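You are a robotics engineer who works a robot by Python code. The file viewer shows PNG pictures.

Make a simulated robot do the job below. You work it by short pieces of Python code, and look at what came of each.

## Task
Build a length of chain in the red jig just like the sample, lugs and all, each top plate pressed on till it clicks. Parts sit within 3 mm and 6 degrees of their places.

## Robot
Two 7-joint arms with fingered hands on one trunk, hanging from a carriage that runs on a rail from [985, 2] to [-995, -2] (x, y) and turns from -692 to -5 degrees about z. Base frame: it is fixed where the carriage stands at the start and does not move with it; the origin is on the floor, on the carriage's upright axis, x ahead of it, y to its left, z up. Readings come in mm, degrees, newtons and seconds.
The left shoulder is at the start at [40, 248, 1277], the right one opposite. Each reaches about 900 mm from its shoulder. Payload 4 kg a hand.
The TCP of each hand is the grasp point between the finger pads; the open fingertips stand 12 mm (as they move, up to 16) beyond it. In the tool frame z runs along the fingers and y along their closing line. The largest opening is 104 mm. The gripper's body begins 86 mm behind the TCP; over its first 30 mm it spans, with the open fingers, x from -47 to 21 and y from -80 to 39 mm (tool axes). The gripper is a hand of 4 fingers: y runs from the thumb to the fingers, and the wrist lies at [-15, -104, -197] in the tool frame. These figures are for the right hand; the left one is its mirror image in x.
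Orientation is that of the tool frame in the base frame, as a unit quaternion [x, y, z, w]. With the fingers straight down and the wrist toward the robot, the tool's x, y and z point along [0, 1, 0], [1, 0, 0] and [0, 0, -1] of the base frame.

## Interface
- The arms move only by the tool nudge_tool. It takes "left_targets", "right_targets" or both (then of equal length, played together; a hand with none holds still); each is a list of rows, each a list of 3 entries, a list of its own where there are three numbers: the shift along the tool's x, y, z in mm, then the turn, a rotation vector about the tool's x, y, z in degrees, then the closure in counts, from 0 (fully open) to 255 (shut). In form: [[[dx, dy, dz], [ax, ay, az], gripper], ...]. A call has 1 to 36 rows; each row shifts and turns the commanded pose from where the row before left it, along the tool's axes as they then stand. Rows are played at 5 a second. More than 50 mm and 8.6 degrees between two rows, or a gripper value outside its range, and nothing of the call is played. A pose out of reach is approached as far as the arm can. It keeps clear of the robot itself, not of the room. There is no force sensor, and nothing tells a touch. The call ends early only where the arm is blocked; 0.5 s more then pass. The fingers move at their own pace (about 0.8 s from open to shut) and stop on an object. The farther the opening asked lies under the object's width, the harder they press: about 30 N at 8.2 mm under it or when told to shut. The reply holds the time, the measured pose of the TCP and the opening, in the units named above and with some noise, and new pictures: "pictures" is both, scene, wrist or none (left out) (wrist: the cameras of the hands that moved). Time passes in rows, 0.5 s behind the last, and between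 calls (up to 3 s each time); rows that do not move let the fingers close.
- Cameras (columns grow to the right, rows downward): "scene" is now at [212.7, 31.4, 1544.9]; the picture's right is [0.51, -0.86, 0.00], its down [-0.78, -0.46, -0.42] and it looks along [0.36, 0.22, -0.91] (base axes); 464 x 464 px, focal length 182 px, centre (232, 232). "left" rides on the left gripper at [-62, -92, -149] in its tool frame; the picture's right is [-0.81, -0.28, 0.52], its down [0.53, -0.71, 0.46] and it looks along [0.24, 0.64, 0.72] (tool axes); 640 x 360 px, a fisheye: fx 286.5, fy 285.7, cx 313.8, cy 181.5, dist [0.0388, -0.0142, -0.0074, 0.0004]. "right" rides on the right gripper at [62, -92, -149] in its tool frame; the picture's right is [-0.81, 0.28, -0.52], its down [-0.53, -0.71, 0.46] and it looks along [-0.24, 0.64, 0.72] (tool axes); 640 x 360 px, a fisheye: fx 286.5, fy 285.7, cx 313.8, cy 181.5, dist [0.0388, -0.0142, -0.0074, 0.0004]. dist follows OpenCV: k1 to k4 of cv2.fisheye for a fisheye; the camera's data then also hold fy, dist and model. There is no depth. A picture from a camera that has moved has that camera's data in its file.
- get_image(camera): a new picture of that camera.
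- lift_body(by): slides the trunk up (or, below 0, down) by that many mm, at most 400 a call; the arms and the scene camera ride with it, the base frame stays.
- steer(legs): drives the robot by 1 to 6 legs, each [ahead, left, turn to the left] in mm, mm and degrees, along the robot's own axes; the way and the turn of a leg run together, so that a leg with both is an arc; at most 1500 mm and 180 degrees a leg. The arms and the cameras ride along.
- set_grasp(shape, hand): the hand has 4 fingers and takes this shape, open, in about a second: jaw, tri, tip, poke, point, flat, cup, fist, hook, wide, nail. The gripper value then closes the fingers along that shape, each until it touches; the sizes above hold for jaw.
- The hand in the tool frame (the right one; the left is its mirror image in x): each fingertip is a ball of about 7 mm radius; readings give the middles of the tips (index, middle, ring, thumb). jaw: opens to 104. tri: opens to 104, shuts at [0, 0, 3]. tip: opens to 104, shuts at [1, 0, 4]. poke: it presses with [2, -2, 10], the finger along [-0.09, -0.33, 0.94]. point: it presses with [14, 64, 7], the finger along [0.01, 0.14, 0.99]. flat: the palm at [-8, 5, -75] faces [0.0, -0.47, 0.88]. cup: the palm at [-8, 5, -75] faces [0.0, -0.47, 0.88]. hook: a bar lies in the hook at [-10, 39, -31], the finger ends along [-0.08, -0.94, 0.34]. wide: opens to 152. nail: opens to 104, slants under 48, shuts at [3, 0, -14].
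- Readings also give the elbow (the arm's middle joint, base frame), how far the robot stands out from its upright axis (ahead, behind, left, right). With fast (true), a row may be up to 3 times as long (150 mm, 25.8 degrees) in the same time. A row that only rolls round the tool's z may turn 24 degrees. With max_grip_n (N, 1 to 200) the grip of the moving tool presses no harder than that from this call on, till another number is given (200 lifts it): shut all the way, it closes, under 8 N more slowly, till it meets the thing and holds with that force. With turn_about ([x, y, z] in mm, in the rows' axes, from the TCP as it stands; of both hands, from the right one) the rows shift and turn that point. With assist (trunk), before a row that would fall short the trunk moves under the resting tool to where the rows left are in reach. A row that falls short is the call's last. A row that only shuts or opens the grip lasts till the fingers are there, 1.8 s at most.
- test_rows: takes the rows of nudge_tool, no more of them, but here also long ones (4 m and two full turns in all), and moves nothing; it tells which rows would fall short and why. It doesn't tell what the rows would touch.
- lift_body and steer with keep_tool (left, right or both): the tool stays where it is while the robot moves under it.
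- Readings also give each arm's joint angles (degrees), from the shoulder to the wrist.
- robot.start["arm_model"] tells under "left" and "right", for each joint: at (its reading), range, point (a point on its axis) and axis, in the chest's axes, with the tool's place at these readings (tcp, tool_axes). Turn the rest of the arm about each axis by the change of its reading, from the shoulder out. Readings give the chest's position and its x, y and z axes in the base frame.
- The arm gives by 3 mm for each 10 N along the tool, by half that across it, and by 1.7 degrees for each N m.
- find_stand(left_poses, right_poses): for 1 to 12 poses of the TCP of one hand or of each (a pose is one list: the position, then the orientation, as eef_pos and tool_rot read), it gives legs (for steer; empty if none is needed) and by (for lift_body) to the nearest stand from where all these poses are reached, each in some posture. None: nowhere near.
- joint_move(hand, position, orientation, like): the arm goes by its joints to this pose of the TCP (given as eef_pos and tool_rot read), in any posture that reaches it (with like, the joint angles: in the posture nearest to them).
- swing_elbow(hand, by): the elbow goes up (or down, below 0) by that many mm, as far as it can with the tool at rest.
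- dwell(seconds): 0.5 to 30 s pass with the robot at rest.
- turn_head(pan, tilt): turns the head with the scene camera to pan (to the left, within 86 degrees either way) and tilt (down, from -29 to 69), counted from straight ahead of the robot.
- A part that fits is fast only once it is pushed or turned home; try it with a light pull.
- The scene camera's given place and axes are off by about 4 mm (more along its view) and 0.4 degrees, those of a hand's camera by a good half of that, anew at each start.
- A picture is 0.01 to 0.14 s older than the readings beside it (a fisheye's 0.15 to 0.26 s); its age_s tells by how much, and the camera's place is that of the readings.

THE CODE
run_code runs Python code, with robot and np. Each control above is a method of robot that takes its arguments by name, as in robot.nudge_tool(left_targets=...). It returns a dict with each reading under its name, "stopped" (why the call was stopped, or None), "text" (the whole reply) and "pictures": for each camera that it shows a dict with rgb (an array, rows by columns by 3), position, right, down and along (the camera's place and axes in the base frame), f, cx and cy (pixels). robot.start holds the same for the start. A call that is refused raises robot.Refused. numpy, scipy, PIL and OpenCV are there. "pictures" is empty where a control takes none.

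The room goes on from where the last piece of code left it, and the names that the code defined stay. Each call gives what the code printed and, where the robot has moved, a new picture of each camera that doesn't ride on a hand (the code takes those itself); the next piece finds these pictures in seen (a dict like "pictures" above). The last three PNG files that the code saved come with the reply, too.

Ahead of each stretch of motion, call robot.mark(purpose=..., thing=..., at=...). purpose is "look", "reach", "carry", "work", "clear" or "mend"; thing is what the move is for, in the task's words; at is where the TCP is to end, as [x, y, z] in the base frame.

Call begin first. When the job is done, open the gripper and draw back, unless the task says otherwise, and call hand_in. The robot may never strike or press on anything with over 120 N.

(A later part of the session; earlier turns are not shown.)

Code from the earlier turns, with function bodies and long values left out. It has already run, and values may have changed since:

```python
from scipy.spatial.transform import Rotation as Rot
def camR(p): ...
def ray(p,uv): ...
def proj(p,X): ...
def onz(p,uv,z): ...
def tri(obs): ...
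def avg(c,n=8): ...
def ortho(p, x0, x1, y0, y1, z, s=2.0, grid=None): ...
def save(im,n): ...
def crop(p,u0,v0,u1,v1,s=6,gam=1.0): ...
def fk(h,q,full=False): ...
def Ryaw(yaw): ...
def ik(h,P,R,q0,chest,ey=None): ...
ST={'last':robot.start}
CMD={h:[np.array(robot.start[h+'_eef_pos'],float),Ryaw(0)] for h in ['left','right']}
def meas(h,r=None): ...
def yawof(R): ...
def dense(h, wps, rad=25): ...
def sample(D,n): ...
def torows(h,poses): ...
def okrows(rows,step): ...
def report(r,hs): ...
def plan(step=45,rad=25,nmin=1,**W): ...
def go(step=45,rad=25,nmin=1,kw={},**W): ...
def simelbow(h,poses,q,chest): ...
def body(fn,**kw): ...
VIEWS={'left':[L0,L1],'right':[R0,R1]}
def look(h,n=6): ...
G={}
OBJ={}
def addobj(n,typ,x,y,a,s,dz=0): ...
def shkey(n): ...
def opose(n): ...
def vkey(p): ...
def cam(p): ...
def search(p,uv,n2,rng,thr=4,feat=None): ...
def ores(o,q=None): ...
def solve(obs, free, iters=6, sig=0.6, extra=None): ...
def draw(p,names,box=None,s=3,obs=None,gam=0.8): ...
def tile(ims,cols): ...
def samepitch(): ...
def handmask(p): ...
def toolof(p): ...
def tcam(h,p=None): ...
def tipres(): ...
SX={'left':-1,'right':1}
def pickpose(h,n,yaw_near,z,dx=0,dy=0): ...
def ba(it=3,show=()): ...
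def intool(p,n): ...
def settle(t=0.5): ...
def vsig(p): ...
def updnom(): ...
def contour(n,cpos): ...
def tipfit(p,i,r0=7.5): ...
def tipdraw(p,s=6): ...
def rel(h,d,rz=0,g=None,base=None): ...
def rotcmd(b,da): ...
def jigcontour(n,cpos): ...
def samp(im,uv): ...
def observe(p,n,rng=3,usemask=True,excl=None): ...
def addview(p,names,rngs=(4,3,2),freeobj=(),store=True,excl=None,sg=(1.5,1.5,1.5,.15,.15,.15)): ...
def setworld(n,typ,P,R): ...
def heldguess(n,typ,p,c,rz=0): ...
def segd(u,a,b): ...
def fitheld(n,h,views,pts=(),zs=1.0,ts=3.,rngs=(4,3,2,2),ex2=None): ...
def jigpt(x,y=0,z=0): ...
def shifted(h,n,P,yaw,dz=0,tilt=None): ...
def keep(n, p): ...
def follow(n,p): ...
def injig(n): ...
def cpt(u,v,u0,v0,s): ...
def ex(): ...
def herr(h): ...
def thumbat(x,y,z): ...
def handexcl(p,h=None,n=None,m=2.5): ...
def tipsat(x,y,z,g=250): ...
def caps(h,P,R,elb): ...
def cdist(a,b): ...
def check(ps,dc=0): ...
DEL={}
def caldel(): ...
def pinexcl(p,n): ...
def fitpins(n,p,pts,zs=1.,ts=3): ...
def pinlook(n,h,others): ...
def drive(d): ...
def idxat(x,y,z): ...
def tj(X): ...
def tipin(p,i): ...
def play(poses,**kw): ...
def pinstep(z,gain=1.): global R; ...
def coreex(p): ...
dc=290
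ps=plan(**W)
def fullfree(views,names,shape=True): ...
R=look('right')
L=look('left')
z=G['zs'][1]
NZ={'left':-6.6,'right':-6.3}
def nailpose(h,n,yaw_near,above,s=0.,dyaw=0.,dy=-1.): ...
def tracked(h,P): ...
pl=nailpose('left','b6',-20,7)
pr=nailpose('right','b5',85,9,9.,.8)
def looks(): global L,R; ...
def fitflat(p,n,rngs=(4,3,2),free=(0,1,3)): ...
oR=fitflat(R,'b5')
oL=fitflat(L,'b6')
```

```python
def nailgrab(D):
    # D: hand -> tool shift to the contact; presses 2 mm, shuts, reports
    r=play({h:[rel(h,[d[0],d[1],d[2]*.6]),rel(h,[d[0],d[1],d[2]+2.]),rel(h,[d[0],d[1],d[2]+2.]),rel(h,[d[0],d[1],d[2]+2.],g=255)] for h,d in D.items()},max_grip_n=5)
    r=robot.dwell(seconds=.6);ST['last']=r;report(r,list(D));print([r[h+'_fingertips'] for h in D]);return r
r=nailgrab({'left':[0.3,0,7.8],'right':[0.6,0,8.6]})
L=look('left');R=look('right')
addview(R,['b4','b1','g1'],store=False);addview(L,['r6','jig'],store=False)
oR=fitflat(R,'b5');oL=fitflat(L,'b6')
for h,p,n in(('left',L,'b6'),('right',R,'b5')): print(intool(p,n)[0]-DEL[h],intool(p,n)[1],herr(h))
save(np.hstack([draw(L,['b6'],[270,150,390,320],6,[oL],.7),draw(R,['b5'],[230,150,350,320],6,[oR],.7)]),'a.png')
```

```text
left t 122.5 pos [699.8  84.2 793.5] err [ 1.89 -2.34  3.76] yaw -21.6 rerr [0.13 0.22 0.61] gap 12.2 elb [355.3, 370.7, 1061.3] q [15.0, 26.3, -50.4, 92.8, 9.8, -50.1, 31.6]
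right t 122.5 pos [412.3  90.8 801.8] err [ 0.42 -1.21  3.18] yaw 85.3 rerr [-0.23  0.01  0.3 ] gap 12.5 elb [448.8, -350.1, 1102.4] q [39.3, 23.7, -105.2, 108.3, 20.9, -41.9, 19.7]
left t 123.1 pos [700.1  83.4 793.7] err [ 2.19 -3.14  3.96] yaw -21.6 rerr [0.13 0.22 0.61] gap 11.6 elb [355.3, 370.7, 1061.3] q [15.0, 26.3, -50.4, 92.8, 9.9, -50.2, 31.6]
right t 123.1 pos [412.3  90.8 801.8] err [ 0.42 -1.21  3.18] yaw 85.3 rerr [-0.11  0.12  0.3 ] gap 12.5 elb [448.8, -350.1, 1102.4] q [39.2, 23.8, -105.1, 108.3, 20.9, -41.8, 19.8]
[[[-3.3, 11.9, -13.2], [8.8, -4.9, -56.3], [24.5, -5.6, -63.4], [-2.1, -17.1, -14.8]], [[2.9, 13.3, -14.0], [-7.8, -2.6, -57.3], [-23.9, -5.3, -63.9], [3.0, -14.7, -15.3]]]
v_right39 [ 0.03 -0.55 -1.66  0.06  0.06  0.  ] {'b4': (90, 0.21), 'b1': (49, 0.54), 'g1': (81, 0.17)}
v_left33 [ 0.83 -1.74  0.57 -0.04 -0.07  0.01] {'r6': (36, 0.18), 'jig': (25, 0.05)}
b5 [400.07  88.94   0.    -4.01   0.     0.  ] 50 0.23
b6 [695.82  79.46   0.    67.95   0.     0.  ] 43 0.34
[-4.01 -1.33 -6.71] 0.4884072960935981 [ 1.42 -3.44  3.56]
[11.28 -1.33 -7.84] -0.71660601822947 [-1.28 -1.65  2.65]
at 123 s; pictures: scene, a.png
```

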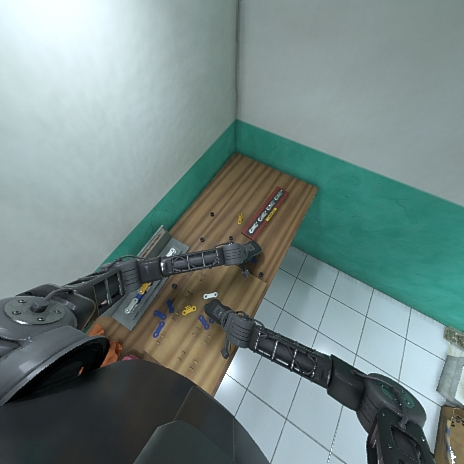

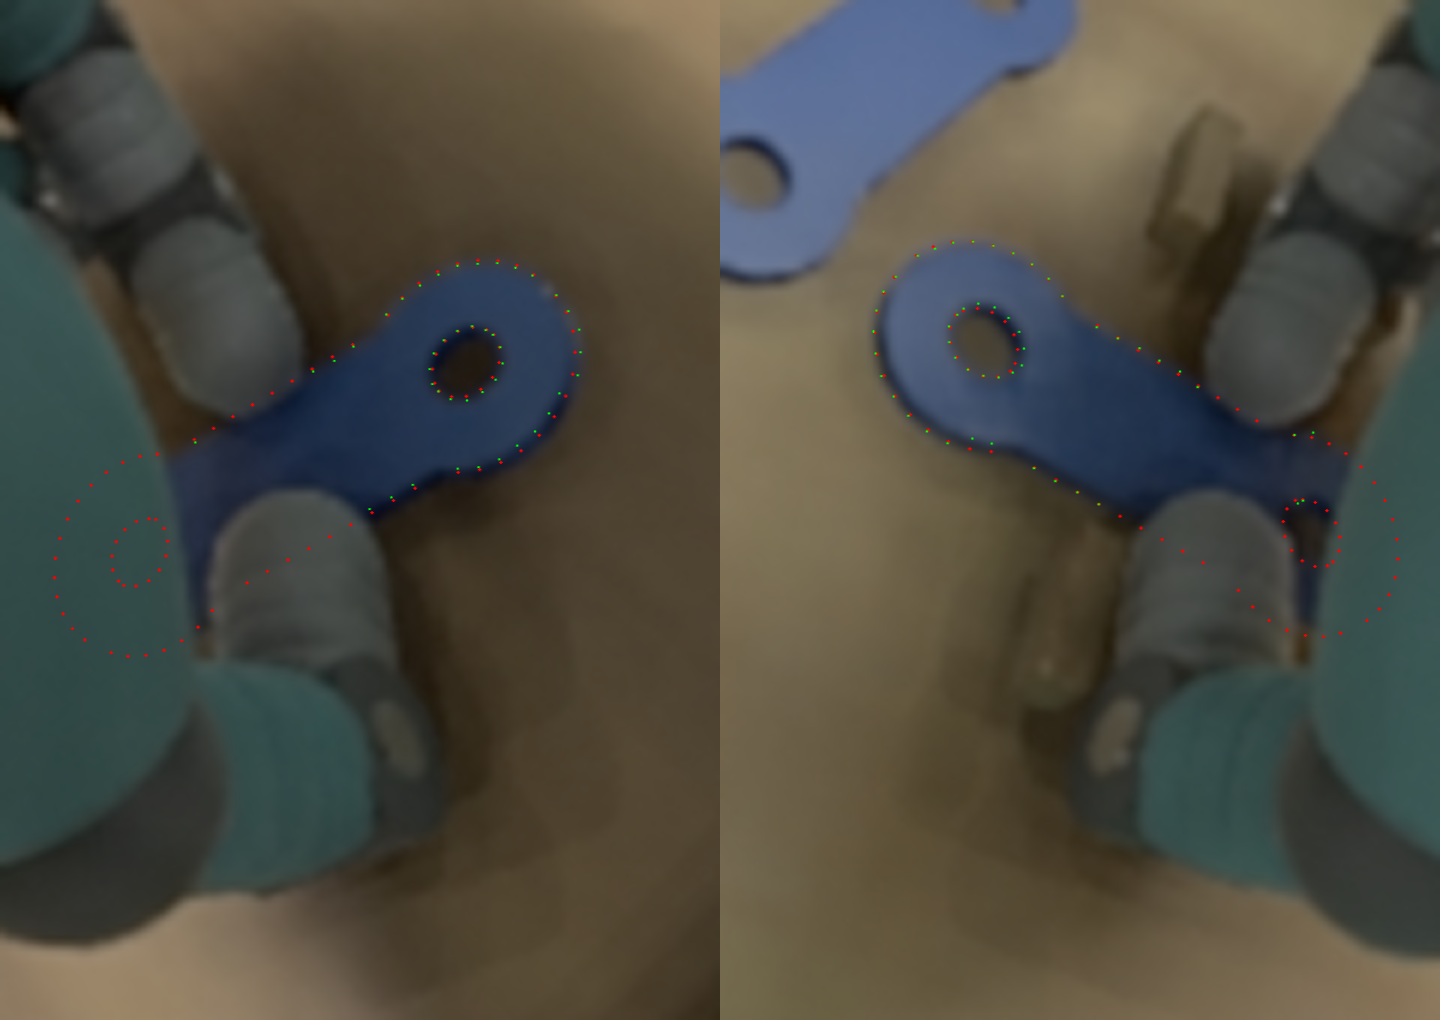

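```python
NZ={'left':-6.7,'right':-7.7}
def grabbed(n,new,h,p):
    C_,Ro=opose(n);setworld(new,OBJ[n]['typ'],C_,Ro);keep(new,p)
grabbed('b6','hL','left',L);grabbed('b5','hR','right',R)
robot.mark(purpose='carry',thing='blue inner plates',at=[1028,125,840])
def liftrows(h,zt):
    P,Rr=CMD[h];H=zt-P[2];return [(P+[0,0,z],Rr,255) for z in(4,12,20,20+(H-20)*.3,20+(H-20)*.7,H)]
r=play({'left':liftrows('left',858),'right':liftrows('right',858)})
looks()
addview(R,['b4','b1','g1'],store=False);addview(L,['r6','jig'],store=False)
follow('hL',L);follow('hR',R)
save(np.hstack([draw(L,['hL'],[270,150,390,320],6,None,.7),draw(R,['hR'],[230,150,350,320],6,None,.7)]),'a.png')
```

```text
left t 124.7 pos [702.4  85.2 857.1] err [ 4.49 -1.34 -0.9 ] yaw -21.4 rerr [0.29 0.19 0.77] gap 10.8 elb [364.2, 386.0, 1067.7] q [16.6, 29.0, -48.3, 102.9, 13.4, -59.4, 30.9]
right t 124.7 pos [412.3  88.8 862. ] err [ 0.42 -3.21  4.  ] yaw 85.2 rerr [-0.34  0.13  0.19] gap 11.0 elb [470.6, -357.6, 1119.6] q [43.6, 25.4, -103.7, 118.0, 24.0, -49.1, 21.6]
v_right40 [-0.31 -1.15  0.    0.21  0.03 -0.24] {'b4': (90, 0.24), 'b1': (89, 0.31), 'g1': (81, 0.19)}
v_left34 [ 0.06 -0.79 -0.2  -0.03 -0.   -0.01] {'r6': (31, 0.33)}
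at 125 s; pictures: scene, a.png
```

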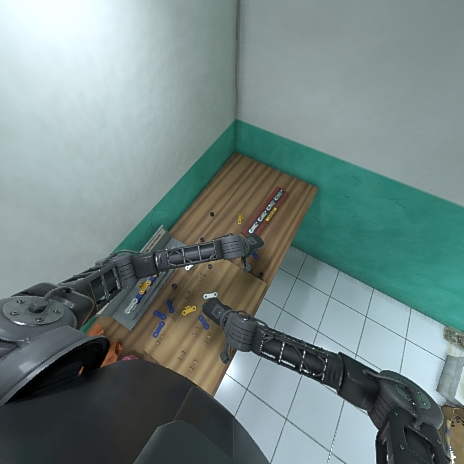

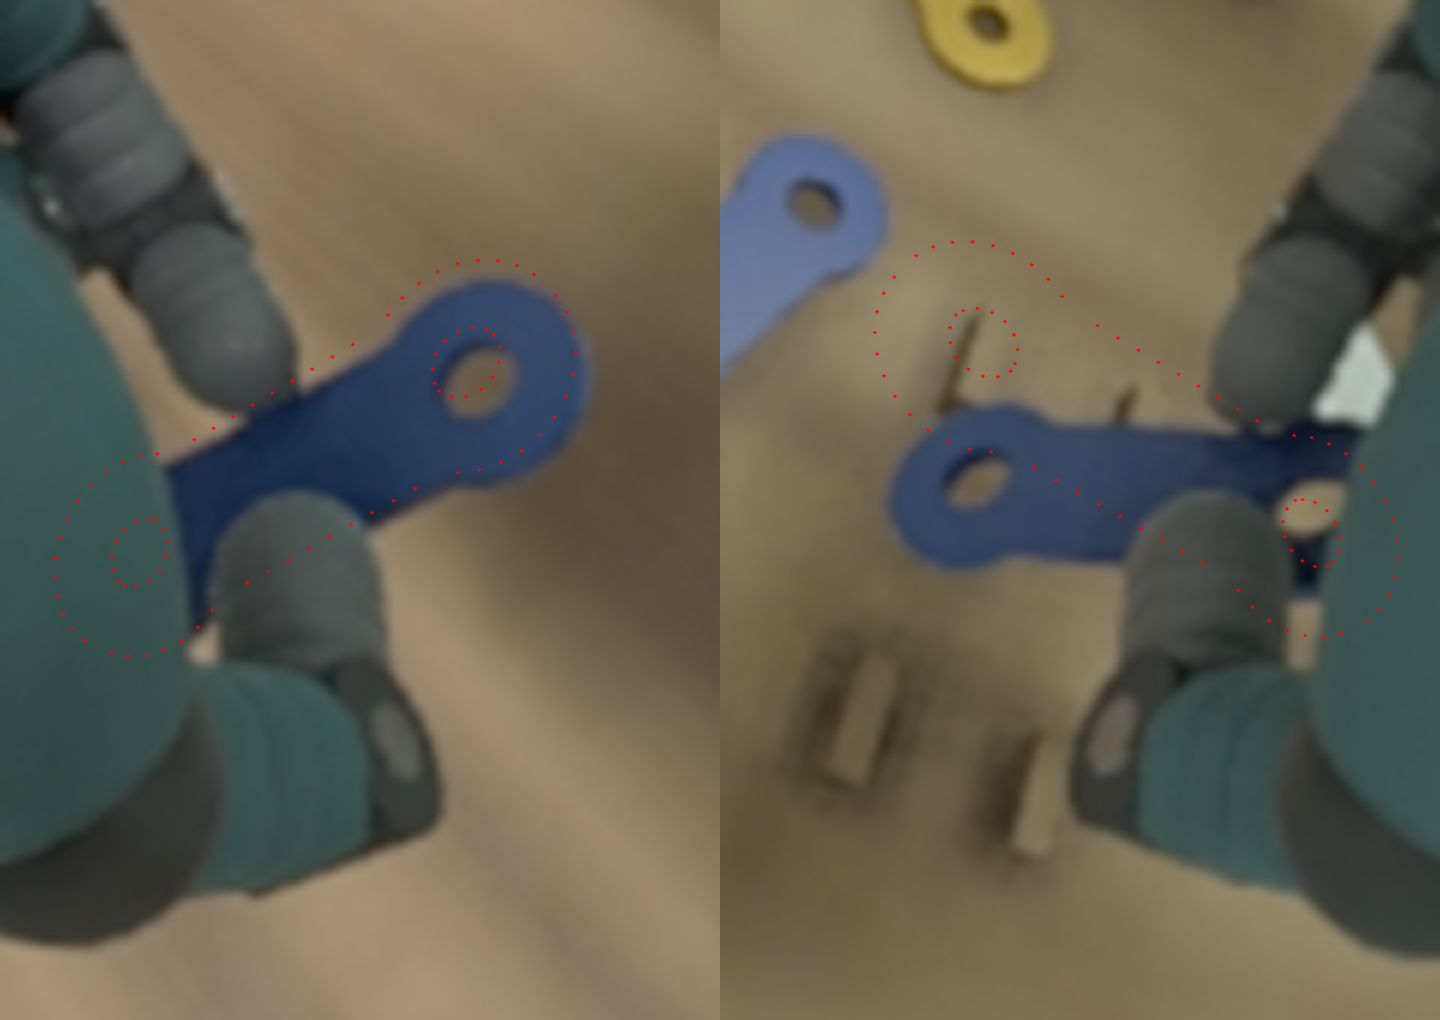

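```python
def fithang(n,h,views,rngs=(4,3,2,2),search_pitch=None,pts=(),ps=(.5,.7,.4),ex2=None):
    # the pinched point of the plate stays where it was in the hand; the plate may swing about it
    p=[v for v in views if v['h']==h][0];P_,Rt=toolof(p);s_obj,s_tool=OBJ[n]['pinch'];Xp=P_+Rt@s_tool
    def extra():
        C_,Ro=opose(n);return np.concatenate([Rt.T@(C_+Ro@s_obj-Xp)/np.array(ps),[G[n][5]/4.]]+[(proj(cam(v),C_+Ro@np.array(X,float))-np.array(u))/s for v,X,u,s in pts])
    def obs(rng):
        ob=[]
        for v in views:
            e1=handexcl(v,h,n);e=e1 if ex2 is None else (lambda X,uv,T,e1=e1,v=v:e1(X,uv,T)|ex2(v,X,uv,T))
            o=observe(v,n,rng,False,e)
            if o: ob.append(o)
        return ob
    if search_pitch is not None:
        best=None;g0=G[n].copy()
        for a in search_pitch:
            G[n][:]=g0;G[n][4]=a;Ro=opose(n)[1];G[n][:3]=Xp-Ro@s_obj;o=[x for x in obs(3) if x['p'] is p]
            if not o: continue
            o[0]['bias']=False;sc=np.exp(-ores(o[0])**2/2).sum()
            if best is None or sc>best[0]: best=(sc,G[n].copy())
        G[n][:]=best[1]
    for rng in rngs:
        ob=obs(rng);sd=solve(ob,{n:(range(6),None,[10,10,10,10,20,20])},3,extra=extra,sig=.8)
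    print(n,G[n],'sd',sd[n],[(len(o['uv']),round(float(np.median(np.abs(ores(o)))),2)) for o in ob])
    keep(n,p);return ob
def setpinch(n,h):
    c,Ro=OBJ[n]['tool'];t=np.array([SX[h]*2.7+DEL[h][0],c[1],c[2]-1.2]);s=Ro.T@(t-c);OBJ[n]['pinch']=(np.array([s[0],0,1.2]),c+Ro@[s[0],0,1.2]);print(n,'pinch at',s)
_follow=follow
def follow(n,p):
    pin=OBJ[n].get('pinch');_follow(n,p);OBJ[n]['pinch']=pin
setpinch('hL','left');setpinch('hR','right')
oL=fithang('hL','left',[L],search_pitch=np.arange(-20,21,2));oR=fithang('hR','right',[R],search_pitch=np.arange(-70,71,3))
save(np.hstack([draw(L,['hL'],[270,150,390,320],6,oL,.7),draw(R,['hR'],[230,150,350,320],6,oR,.7)]),'a.png')
```

```text
hL pinch at [1.31 0.01 1.2 ]
hR pinch at [ 8.58 -0.11  1.19]
hL [697.34  81.23 863.09  68.    -5.69  -0.05] sd [0.34 0.25 0.37 2.14 3.03 1.86] [(45, 0.2)]
hR [405.34  85.12 861.2   -4.41 -51.4   -3.4 ] sd [0.23 0.26 0.39 1.52 0.95 1.92] [(50, 0.31)]
at 125 s; pictures: a.png
```

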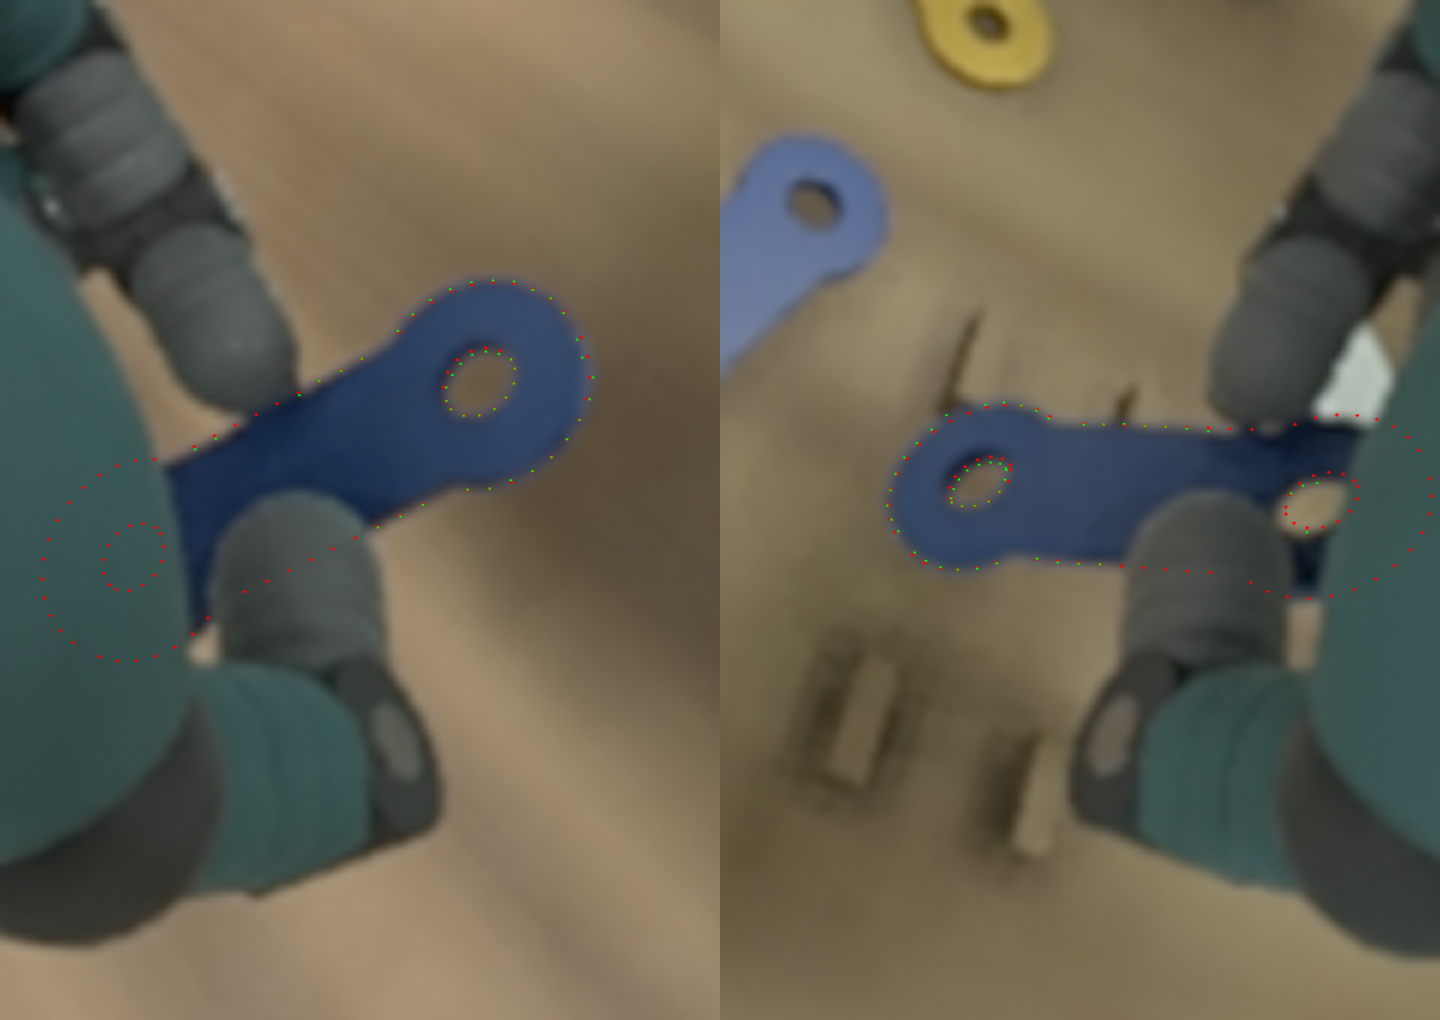

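```python
e=np.array([-.8,-2.,2.5]);Rr=CMD['right'][1];xd=-Rr[:,0]
Pf=np.array([476,45,G['zs'][1]+NZ['right']])-e
robot.mark(purpose='mend',thing='blue inner plate',at=[float(v) for v in Pf])
arc=lambda a:(Pf-xd*39*(1-np.cos(np.radians(a)))+[0,0,39*np.sin(np.radians(a))],Rr,255)
P0=CMD['right'][0];A=arc(52)[0]
r=play({'right':[(P0+(A-P0)*[.2,.2,.05],Rr,255),(P0+(A-P0)*[.55,.55,.25],Rr,255),(P0+(A-P0)*[.85,.85,.55],Rr,255),(A+[0,0,3],Rr,255),arc(45),arc(33),arc(21),arc(10),arc(1),(Pf+[0,0,.5],Rr,200),(Pf+[0,0,.5],Rr,200),(Pf+[0,0,4],Rr,197),(Pf+[0,0,4]-xd*8.5,Rr,197)]})
looks()
addview(R,['b4','t1','g1'],store=False)
P_,Rt=toolof(R);OBJ['b5b']={'typ':'blue','s':1};c=P_+Rt@[2.,-2,0];G['b5b']=np.array([c[0],c[1],0,-4.5,0,0])
oR=fitflat(R,'b5b',rngs=(6,4,3,2));print(intool(R,'b5b')[0]-DEL['right'],intool(R,'b5b')[1],herr('right'))
follow('hL',L)
save(np.hstack([draw(L,['hL'],[270,150,390,320],6,None,.7),draw(R,['b5b'],[230,150,350,320],6,[oR],.7)]),'a.png')
```

```text
right t 128.8 pos [469.7  46.4 805.9] err [ 1.37 -1.34  3.04] yaw 85.2 rerr [-0.34  0.13  0.19] gap 24.7 elb [470.4, -386.0, 1139.4] q [46.2, 30.4, -105.4, 108.3, 31.8, -35.4, 12.1]
v_right41 [-1.22 -1.    0.01 -0.22 -0.04 -0.05] {'b4': (90, 0.35), 't1': (85, 0.15), 'g1': (81, 0.25)}
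b5b [465.25  45.73   0.    -5.03   0.     0.  ] 49 0.31
[ 3.92  1.85 -2.95] 0.032567480847887964 [-0.15 -3.18  3.32]
at 129 s; pictures: scene, a.png
```

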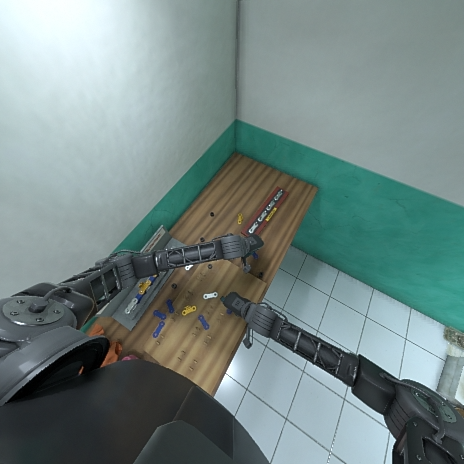

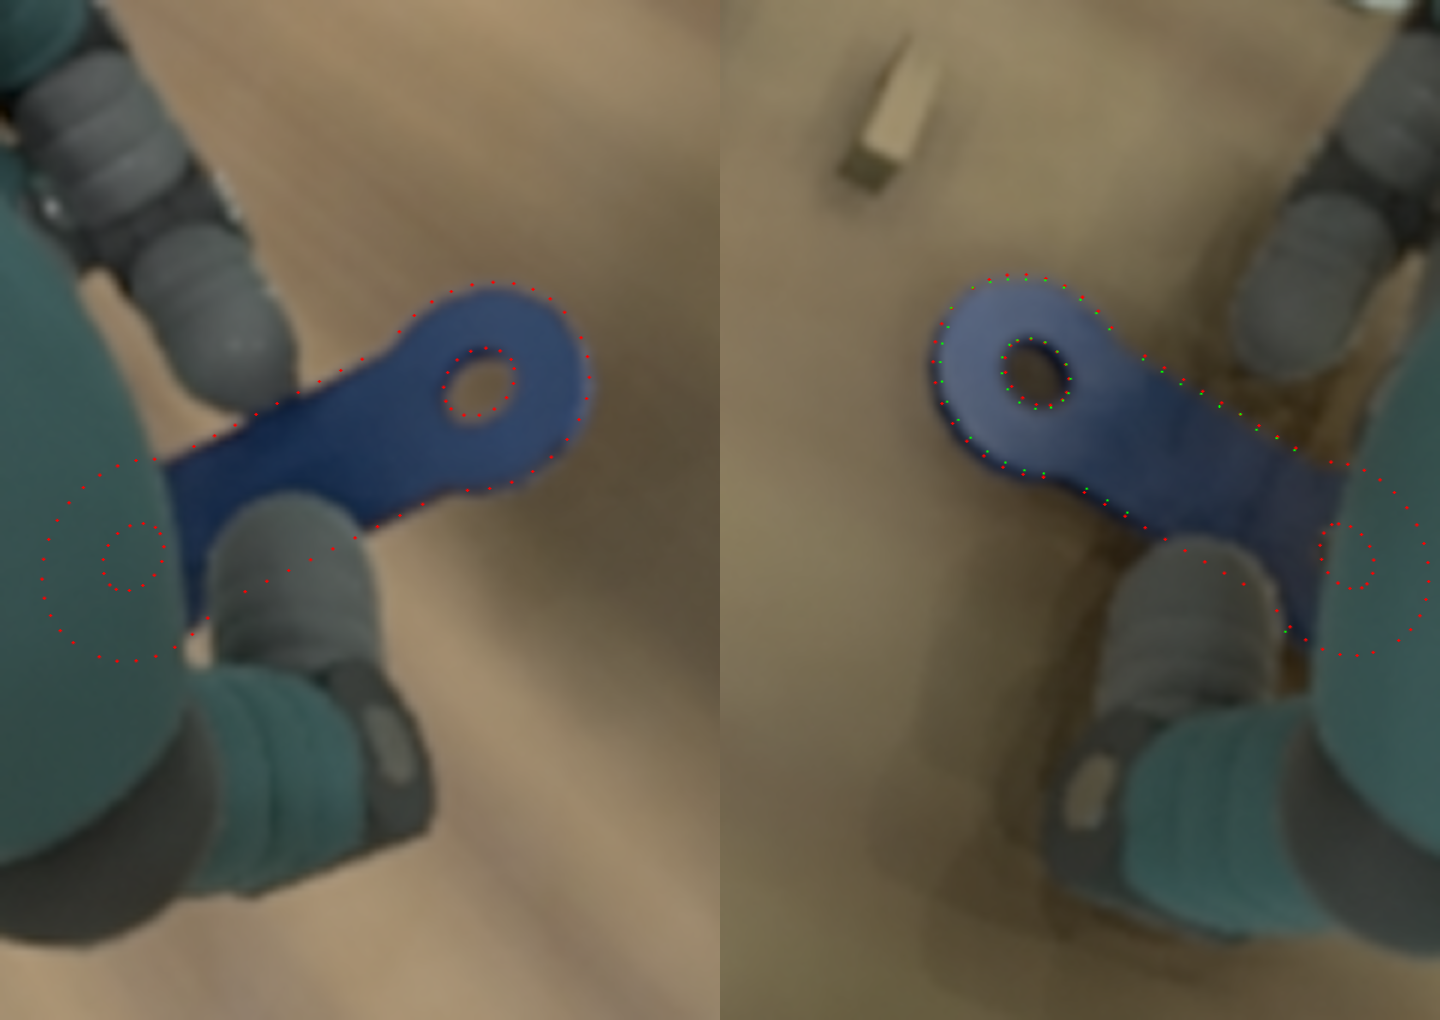

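```python
r=nailgrab({'right':[1.2,2.6,4.7]})
R=look('right');addview(R,['b4','t1','g1'],store=False);oR=fitflat(R,'b5b');print(intool(R,'b5b')[0]-DEL['right'],intool(R,'b5b')[1],herr('right'))
grabbed('b5b','hR','right',R);setpinch('hR','right')
robot.mark(purpose='carry',thing='blue inner plates',at=[1030,124,838])
dc=300;ja=G['jig'][3]
P,Rr=CMD['right']
r=play({'right':[(P+[0,0,z],Rr,255) for z in(4,12,20)]})
W=dict(left=[(jigpt(83,0,44)-[dc,0,0],Ryaw(ja-90),255)],right=[(P+[10,10,52],Rr,255),(jigpt(-77,2,42)-[dc,0,0],Ryaw(ja+90),255)])
ps=plan(step=25,**W);check(ps)
```

```text
right t 130.7 pos [468.8  53.5 803.2] err [1.44 3.06 7.04] yaw 85.3 rerr [0.  0.  0.3] gap 15.3 elb [468.0, -383.2, 1131.9] q [45.5, 29.4, -105.2, 107.1, 31.4, -35.0, 12.2]
right t 131.3 pos [468.7  50.8 800.5] err [1.34 0.36 4.34] yaw 85.3 rerr [0.  0.  0.3] gap 13.5 elb [471.3, -380.6, 1131.9] q [45.5, 29.5, -105.2, 107.2, 31.4, -35.0, 12.2]
[[[3.1, 13.4, -14.1], [-8.2, -4.2, -50.6], [-23.7, -6.5, -59.5], [4.0, -15.0, -15.2]]]
v_right42 [-1.11  0.44 -0.39 -0.18 -0.   -0.07] {'b4': (90, 0.32), 't1': (80, 0.15), 'g1': (81, 0.28)}
b5b [465.13  46.94   0.   -10.45   0.     0.  ] 34 0.47
[ 2.75 -2.76 -7.32] 5.505616069972319 [-0.06  0.02  5.64]
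hR pinch at [0.05 0.01 1.2 ]
right t 132.4 pos [466.3  49.7 819.2] err [-1.06 -0.74  3.04] yaw 85.1 rerr [-0.34  0.02  0.07] gap 12.0 elb [474.4, -384.5, 1140.9] q [47.6, 30.4, -105.7, 110.8, 31.6, -37.2, 14.0]
left q [ 38.  32. -55.  75.  84. -66. -72.] elb [455.0, 397.0, 1130.0] max elbow y 427.0 ikerr 0.0
right q [  58.   13. -102.   91.   55.  -36.    3.] elb [531.0, -294.0, 1170.0] max elbow y -294.0 ikerr 0.0
rows 10 clear [60. 57. 55. 55. 56. 59. 61. 64. 64. 60.]
every row is in reach
at 132 s; pictures: scene
```

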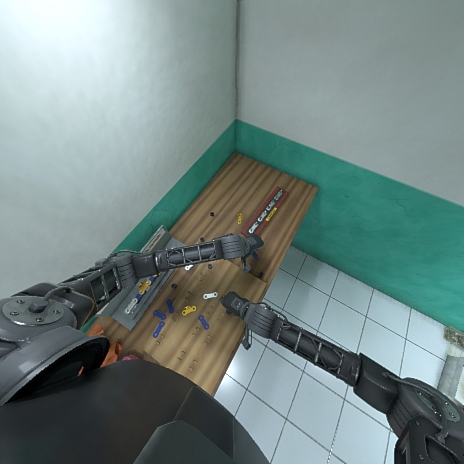

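```python
robot.mark(purpose='carry',thing='blue inner plates',at=[1030,124,838])
r=robot.swing_elbow(hand='left',by=-40);ST['last']=r;report(r,['left','right']);print(r['stands out'],r['left_fingertips'],r['right_fingertips'])
L=look('left');R=look('right')
addview(R,['b4','t1','g1'],store=False);follow('hR',R);follow('hL',L)
oL=fithang('hL','left',[L],search_pitch=np.arange(-20,21,2));oR=fithang('hR','right',[R],search_pitch=np.arange(-30,31,2))
save(np.hstack([draw(L,['hL'],[270,150,390,320],6,oL,.7),draw(R,['hR'],[230,150,350,320],6,oR,.7)]),'a.png')
ps=plan(step=25,**W);check(ps)
```

```text
left t 133.3 pos [702.2  83.8 858.8] err [ 4.29 -2.74  0.8 ] yaw -21.6 rerr [0.1  0.06 0.61] gap 10.9 elb [314.8, 326.6, 1034.3] q [5.4, 16.9, -32.3, 103.0, 8.8, -62.3, 14.3]
right t 133.3 pos [465.9  48.6 820.9] err [-1.46 -1.84  4.74] yaw 85.1 rerr [-0.34  0.02  0.07] gap 12.0 elb [477.3, -386.0, 1141.5] q [47.6, 30.3, -105.7, 110.6, 31.7, -37.2, 13.9]
[532.0, 94.0, 400.0, 457.0] [[-3.3, 11.9, -13.2], [9.3, -3.2, -57.5], [24.8, -5.2, -63.8], [-1.7, -16.6, -14.2]] [[3.1, 13.4, -14.1], [-8.4, -3.6, -57.5], [-24.6, -5.0, -63.9], [4.0, -15.0, -15.2]]
v_right43 [-1.64 -0.21  0.45 -0.15  0.04 -0.11] {'b4': (90, 0.37), 't1': (81, 0.12), 'g1': (81, 0.21)}
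hL [695.88  80.86 863.97  65.63  -6.02   1.14] sd [0.34 0.27 0.37 2.1  3.01 1.86] [(44, 0.22)]
hR [463.    46.34 827.59  -6.05 -17.88  -1.08] sd [0.19 0.38 0.38 2.43 3.1  2.44] [(43, 0.37)]
left q [ 31.  25. -40.  75.  73. -75. -74.] elb [434.0, 368.0, 1098.0] max elbow y 385.0 ikerr 0.0
right q [  58.   13. -102.   91.   55.  -36.    3.] elb [531.0, -294.0, 1170.0] max elbow y -294.0 ikerr 0.0
rows 10 clear [60. 57. 55. 55. 56. 59. 61. 64. 64. 60.]
every row is in reach
at 133 s; pictures: scene, a.png
```

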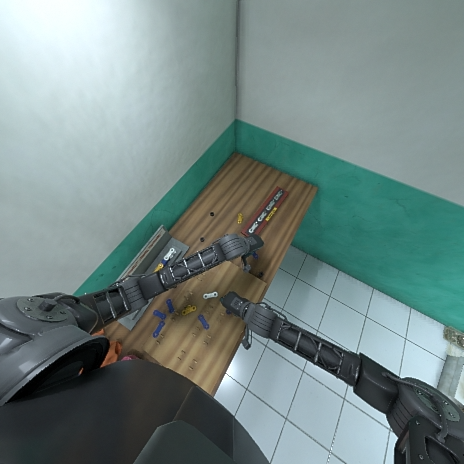

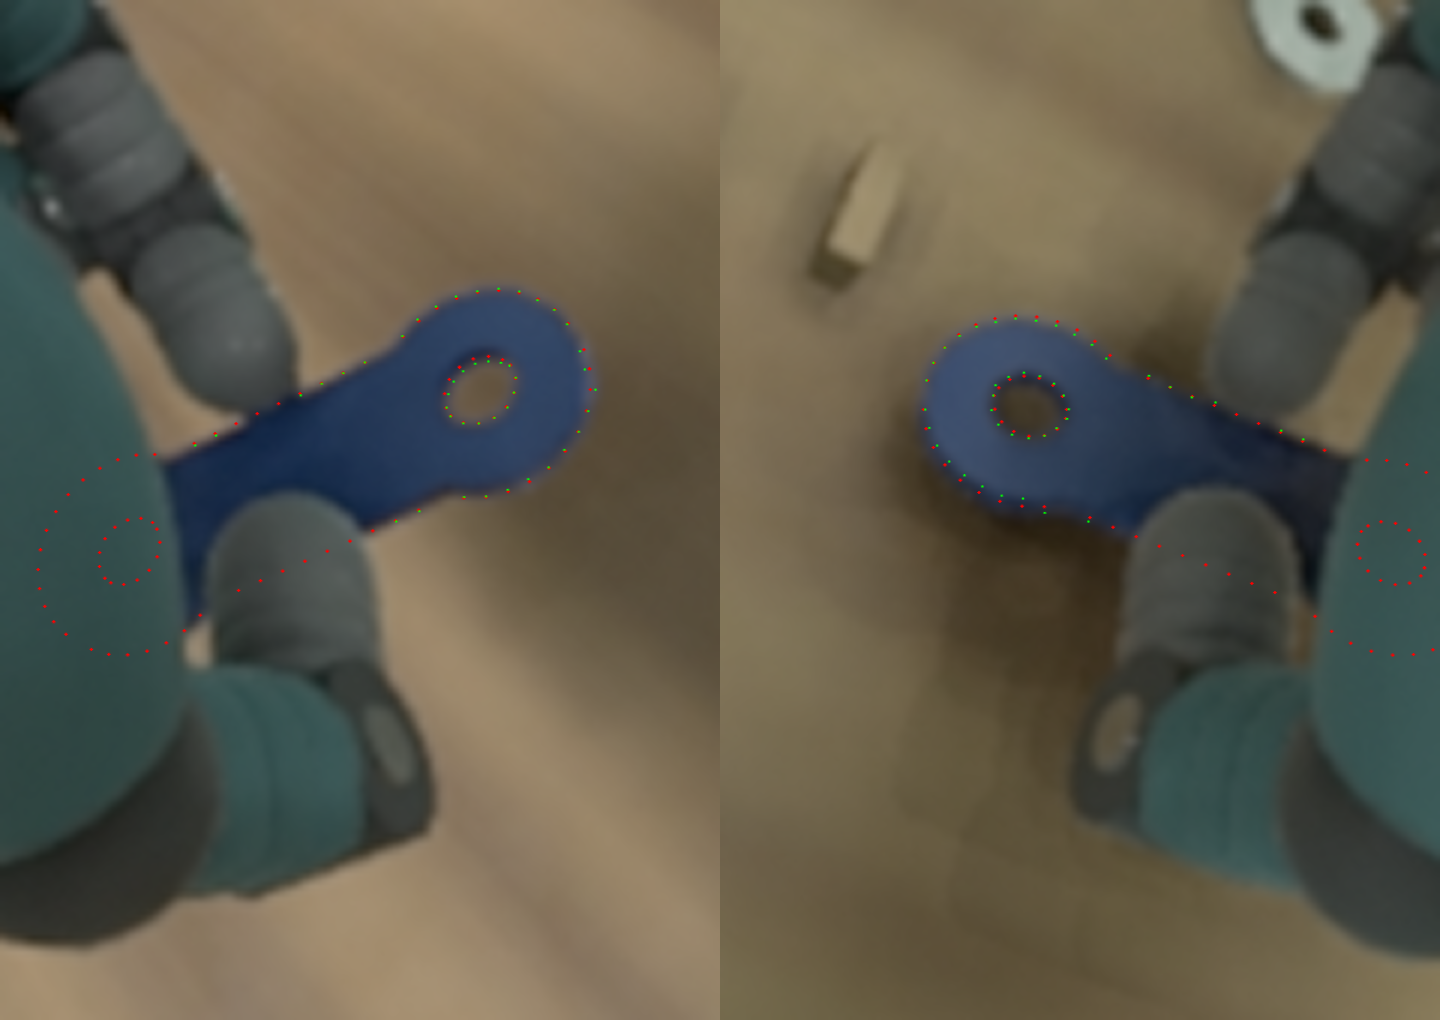

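```python
def lean(R_,deg): return Rot.from_rotvec(np.radians(deg)*opose('jig')[1][:,1]).as_matrix()@R_
W=dict(left=[(jigpt(82,0,42)-[dc,0,0],lean(Ryaw(ja-90),6),255)],right=[(CMD['right'][0]+[10,10,32],CMD['right'][1],255),(jigpt(-76,2,42)-[dc,0,0],lean(Ryaw(ja+90),15),255)])
ps=plan(step=25,**W);check(ps)
r=play(ps);r=drive(dc);looks()
addview(L,['jig'],rngs=(6,4,3,2));addview(R,['jig'],rngs=(6,4,3,2))
follow('hL',L);follow('hR',R)
save(tile([draw(L,['hL','hR','P1','P2','P3','P4'],[200,30,640,360],3.3,None,.7)],1),'a.png');save(draw(R,['hL','hR','P1','P2','P3','P4'],[160,130,560,360],3.7,None,.7),'b.png')
```

```text
left q [ 33.  22. -39.  68.  73. -80. -74.] elb [449.0, 351.0, 1101.0] max elbow y 378.0 ikerr 0.0
right q [ 56.  12. -98.  81.  85. -39. -19.] elb [528.0, -284.0, 1164.0] max elbow y -284.0 ikerr 0.0
rows 10 clear [61. 60. 59. 58. 59. 61. 63. 59. 49. 44.]
every row is in reach
left t 136.3 pos [730.6 121.7 856.2] err [ 0.72 -3.31  0.5 ] yaw -94.5 rerr [-0.    0.08  0.69] gap 10.9 elb [450.1, 356.6, 1106.4] q [34.6, 22.5, -42.0, 68.0, 75.3, -78.2, -72.8]
right t 136.3 pos [575.3 139.7 859.7] err [ 2.59 -1.53  4.  ] yaw 84.8 rerr [-0.21  0.2  -0.01] gap 11.0 elb [540.2, -283.5, 1174.9] q [58.8, 12.1, -100.1, 81.9, 87.6, -37.7, -18.5]
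chest [516.5, 0.0, 1346.4] [607.0, 94.0, 435.0, 357.0]
left t 138.8 pos [1027.4  126.3  857.5] err [ 2.43 -3.65  1.8 ] yaw -94.1 rerr [0.02 0.08 0.64] gap 10.9 elb [745.8, 357.0, 1107.4] q [34.6, 22.5, -42.0, 68.0, 75.3, -78.2, -72.8]
right t 138.8 pos [868.6 143.9 858.8] err [ 0.92 -1.17  3.1 ] yaw 85.3 rerr [-0.16  0.07  0.05] gap 11.0 elb [833.6, -282.2, 1176.6] q [58.8, 12.1, -100.1, 81.9, 87.6, -37.7, -18.4]
v_left37 [-0.63 -0.38 -1.15  0.02  0.04  0.  ] {'jig': (70, 0.1)}
v_right44 [ 1.11  0.48  0.1   0.01 -0.09  0.03] {'jig': (82, 0.08)}
at 139 s; pictures: scene, a.png, b.png
```

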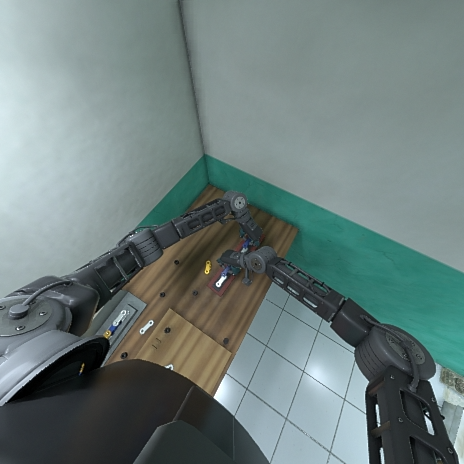

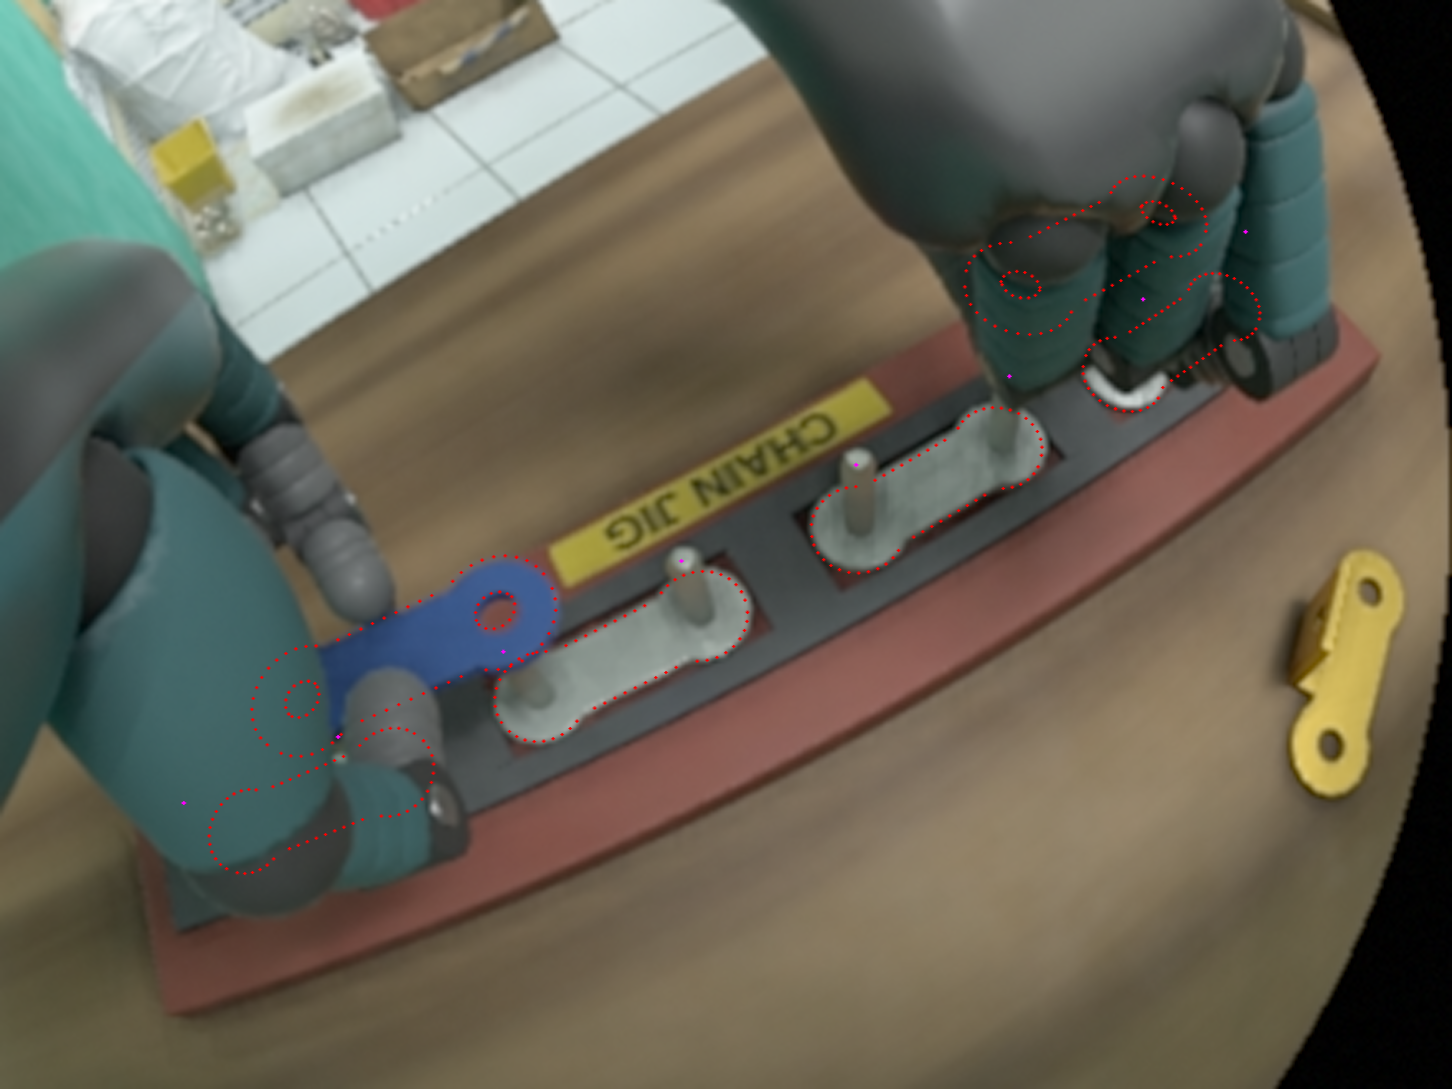

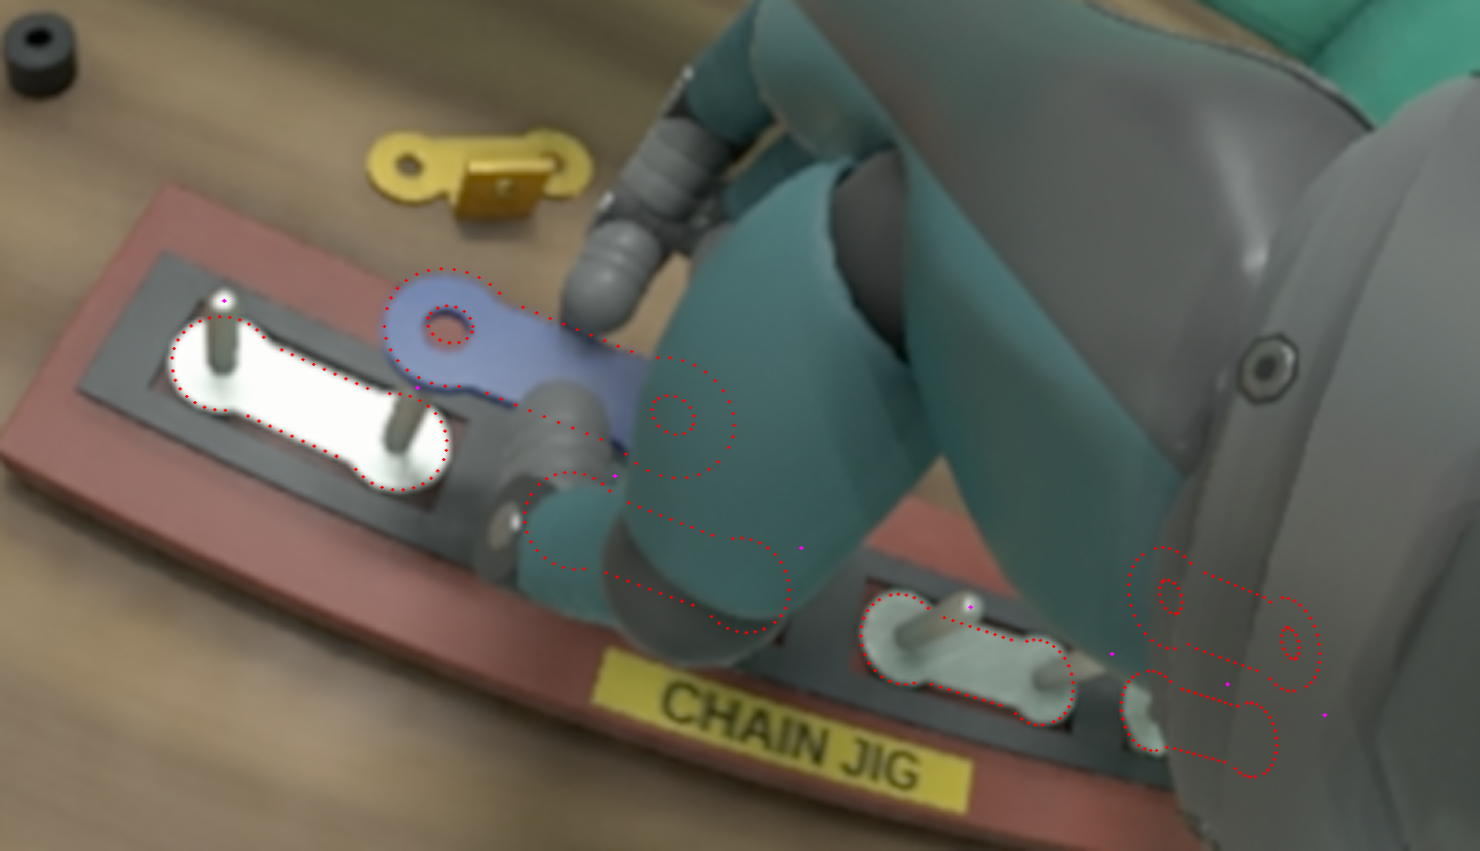

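```python
HELD={'left':'hL','right':'hR'}
def platemask(p,n,m=3):
    q=cam(p);C_,Ro=opose(n);r=(10.8 if OBJ[n]['typ']!='rol' else 12)*286/np.linalg.norm(C_-q['position'])+m
    a,b=(proj(q,C_+Ro@[s*20,0,1.2]) for s in(-1,1)) if OBJ[n]['typ']!='rol' else (proj(q,C_),proj(q,C_+Ro@[0,0,12]))
    return lambda uv:segd(uv,a,b)<r
PLACED=[]
def jigview(p,pins=('P1','P2','P3','P4'),rngs=(4,3,2),verbose=True):
    cam(p)
    for rng in rngs:
        for h,n in HELD.items():
            if n and h==p['h']: follow(n,p)
        ms=[platemask(p,n) for n in [n for n in HELD.values() if n]+PLACED];oh='left' if p['h']=='right' else 'right';he=handexcl(p,oh,None,4)
        ex=lambda X,uv,T:np.any([m(uv) for m in ms]+[he(X,uv,T)],0)
        ob=[observe(p,'jig',rng,excl=ex)]
        for n in pins:
            pe=pinexcl(p,n);ob.append(observe(p,n,min(rng,3),False,lambda X,uv,T:ex(X,uv,T)|pe(X,uv,T)))
        ob=[o for o in ob if o]
        for o in ob:
            if o['n']!='jig': o['w']=.6
        sd=solve(ob,{vkey(p):(range(6),0,(1.2,1.2,1.2,.1,.1,.1))},2)
    if verbose: print(vkey(p),G[vkey(p)],'sd',sd[vkey(p)][:3],{o['n']:(len(o['uv']),round(float(np.median(np.abs(ores(o)))),2)) for o in ob})
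    for h,n in HELD.items():
        if n and h==p['h']: follow(n,p)
    return ob
def fithang(n,h,views,rngs=(4,3,2,2),search_pitch=None,pts=(),ps=(.7,.7,.4),ex2=None,ys=1.2,rs=3.):
    p=[v for v in views if v['h']==h][0];P_,Rt=toolof(p);s_obj,s_tool=OBJ[n]['pinch'];Xp=P_+Rt@s_tool
    def extra():
        C_,Ro=opose(n);yv=np.degrees(Rt.T@Ro[:,1])
        return np.concatenate([Rt.T@(C_+Ro@s_obj-Xp)/np.array(ps),[yv[0]/ys,yv[2]/rs]]+[(proj(cam(v),C_+Ro@np.array(X,float))-np.array(u))/s for v,X,u,s in pts])
    def obs(rng):
        ob=[]
        for v in views:
            e1=handexcl(v,h,n);e=e1 if ex2 is None else (lambda X,uv,T,e1=e1,v=v:e1(X,uv,T)|ex2(v,X,uv,T))
            o=observe(v,n,rng,False,e)
            if o: ob.append(o)
        return ob
    if search_pitch is not None:
        best=None;g0=G[n].copy()
        for a in search_pitch:
            G[n][:]=g0;G[n][4]=a;Ro=opose(n)[1];G[n][:3]=Xp-Ro@s_obj;o=[x for x in obs(3) if x['p'] is p]
            if not o: continue
            o[0]['bias']=False;sc=np.exp(-ores(o[0])**2/2).sum()
            if best is None or sc>best[0]: best=(sc,G[n].copy())
        G[n][:]=best[1]
    for rng in rngs:
        ob=obs(rng);sd=solve(ob,{n:(range(6),None,[10,10,10,10,20,20])},3,extra=extra,sig=.8)
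    print(n,G[n],'sd',sd[n],[(len(o['uv']),round(float(np.median(np.abs(ores(o)))),2)) for o in ob])
    keep(n,p);return ob
def pinxy(k):  # pin k = 0..7, its tip
    C_,Ro=opose('P%d'%(k//2+1));return C_+Ro@[(k%2*2-1)*20,0,27.8]
def holes(n):
    C_,Ro=opose(n);return sorted([C_+Ro@[s*20,0,0] for s in(-1,1)],key=lambda v:v[0])
def offs(n,k):
    Rj=opose('jig')[1];d=[Rj.T@(a-pinxy(k+i)) for i,a in enumerate(holes(n))];print(n,'holes minus pin tips',d[0],d[1]);return d
def overpins(h,n,k,z,level=0.,gain=1.):
    a,b=pinxy(k),pinxy(k+1);h0,h1=holes(n);c=(h0+h1)/2;t=(a+b)/2+[0,0,z];t[:2]=c[:2]+gain*(t-c)[:2]
    da=np.degrees(np.arctan2(*(b-a)[1::-1])-np.arctan2(*(h1-h0)[1::-1]))*gain;pit=np.degrees(np.arcsin((h1[2]-h0[2])/40))*level
    Q=Rot.from_euler('z',da,degrees=True).as_matrix()@lean(np.eye(3),pit);P,Rr=CMD[h];return t+Q@(P-c),Q@Rr
OBJ['hR']['pinch']=(np.array([2.3,0,1.2]),np.array([0.4+DEL['right'][0],*OBJ['hR']['pinch'][1][1:]]))
jigview(L);jigview(R)
oL=fithang('hL','left',[L]);oR=fithang('hR','right',[R]);offs('hL',5);offs('hR',1)
print(OBJ['hL']['pinch'],OBJ['hR']['pinch'])
save(np.hstack([draw(L,['hL'],[270,150,390,320],6,oL,.7),draw(R,['hR'],[230,150,350,320],6,oR,.7)]),'a.png')
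```

```text
v_left37 [-0.51 -0.53 -1.79  0.   -0.02 -0.06] sd [0.37 0.36 0.34] {'jig': (60, 0.21), 'P1': (13, 0.25), 'P2': (51, 0.32), 'P3': (49, 0.12)}
v_right44 [ 1.27  0.52 -0.07  0.   -0.02  0.  ] sd [0.39 0.37 0.3 ] {'jig': (77, 0.12), 'P1': (52, 0.05), 'P3': (51, 0.3), 'P4': (12, 0.13)}
hL [1024.    129.13  862.82   -4.7    -6.99    1.47] sd [0.16 0.33 0.38 1.14 1.9  1.76] [(44, 0.26)]
hR [868.87 139.6  866.29  -4.96  -2.9   -0.62] sd [0.15 0.39 0.39 1.22 2.14 1.88] [(41, 0.17)]
hL holes minus pin tips [-4.78  3.53 18.89] [-4.16  2.56 23.75]
hR holes minus pin tips [ 1.14 -0.84 23.78] [ 0.44  0.44 25.8 ]
(array([1.31, 0.  , 1.2 ]), array([-3.35, -1.93, -7.9 ])) (array([2.3, 0. , 1.2]), array([-0.49, -3.72, -8.46]))
at 139 s; pictures: a.png
```

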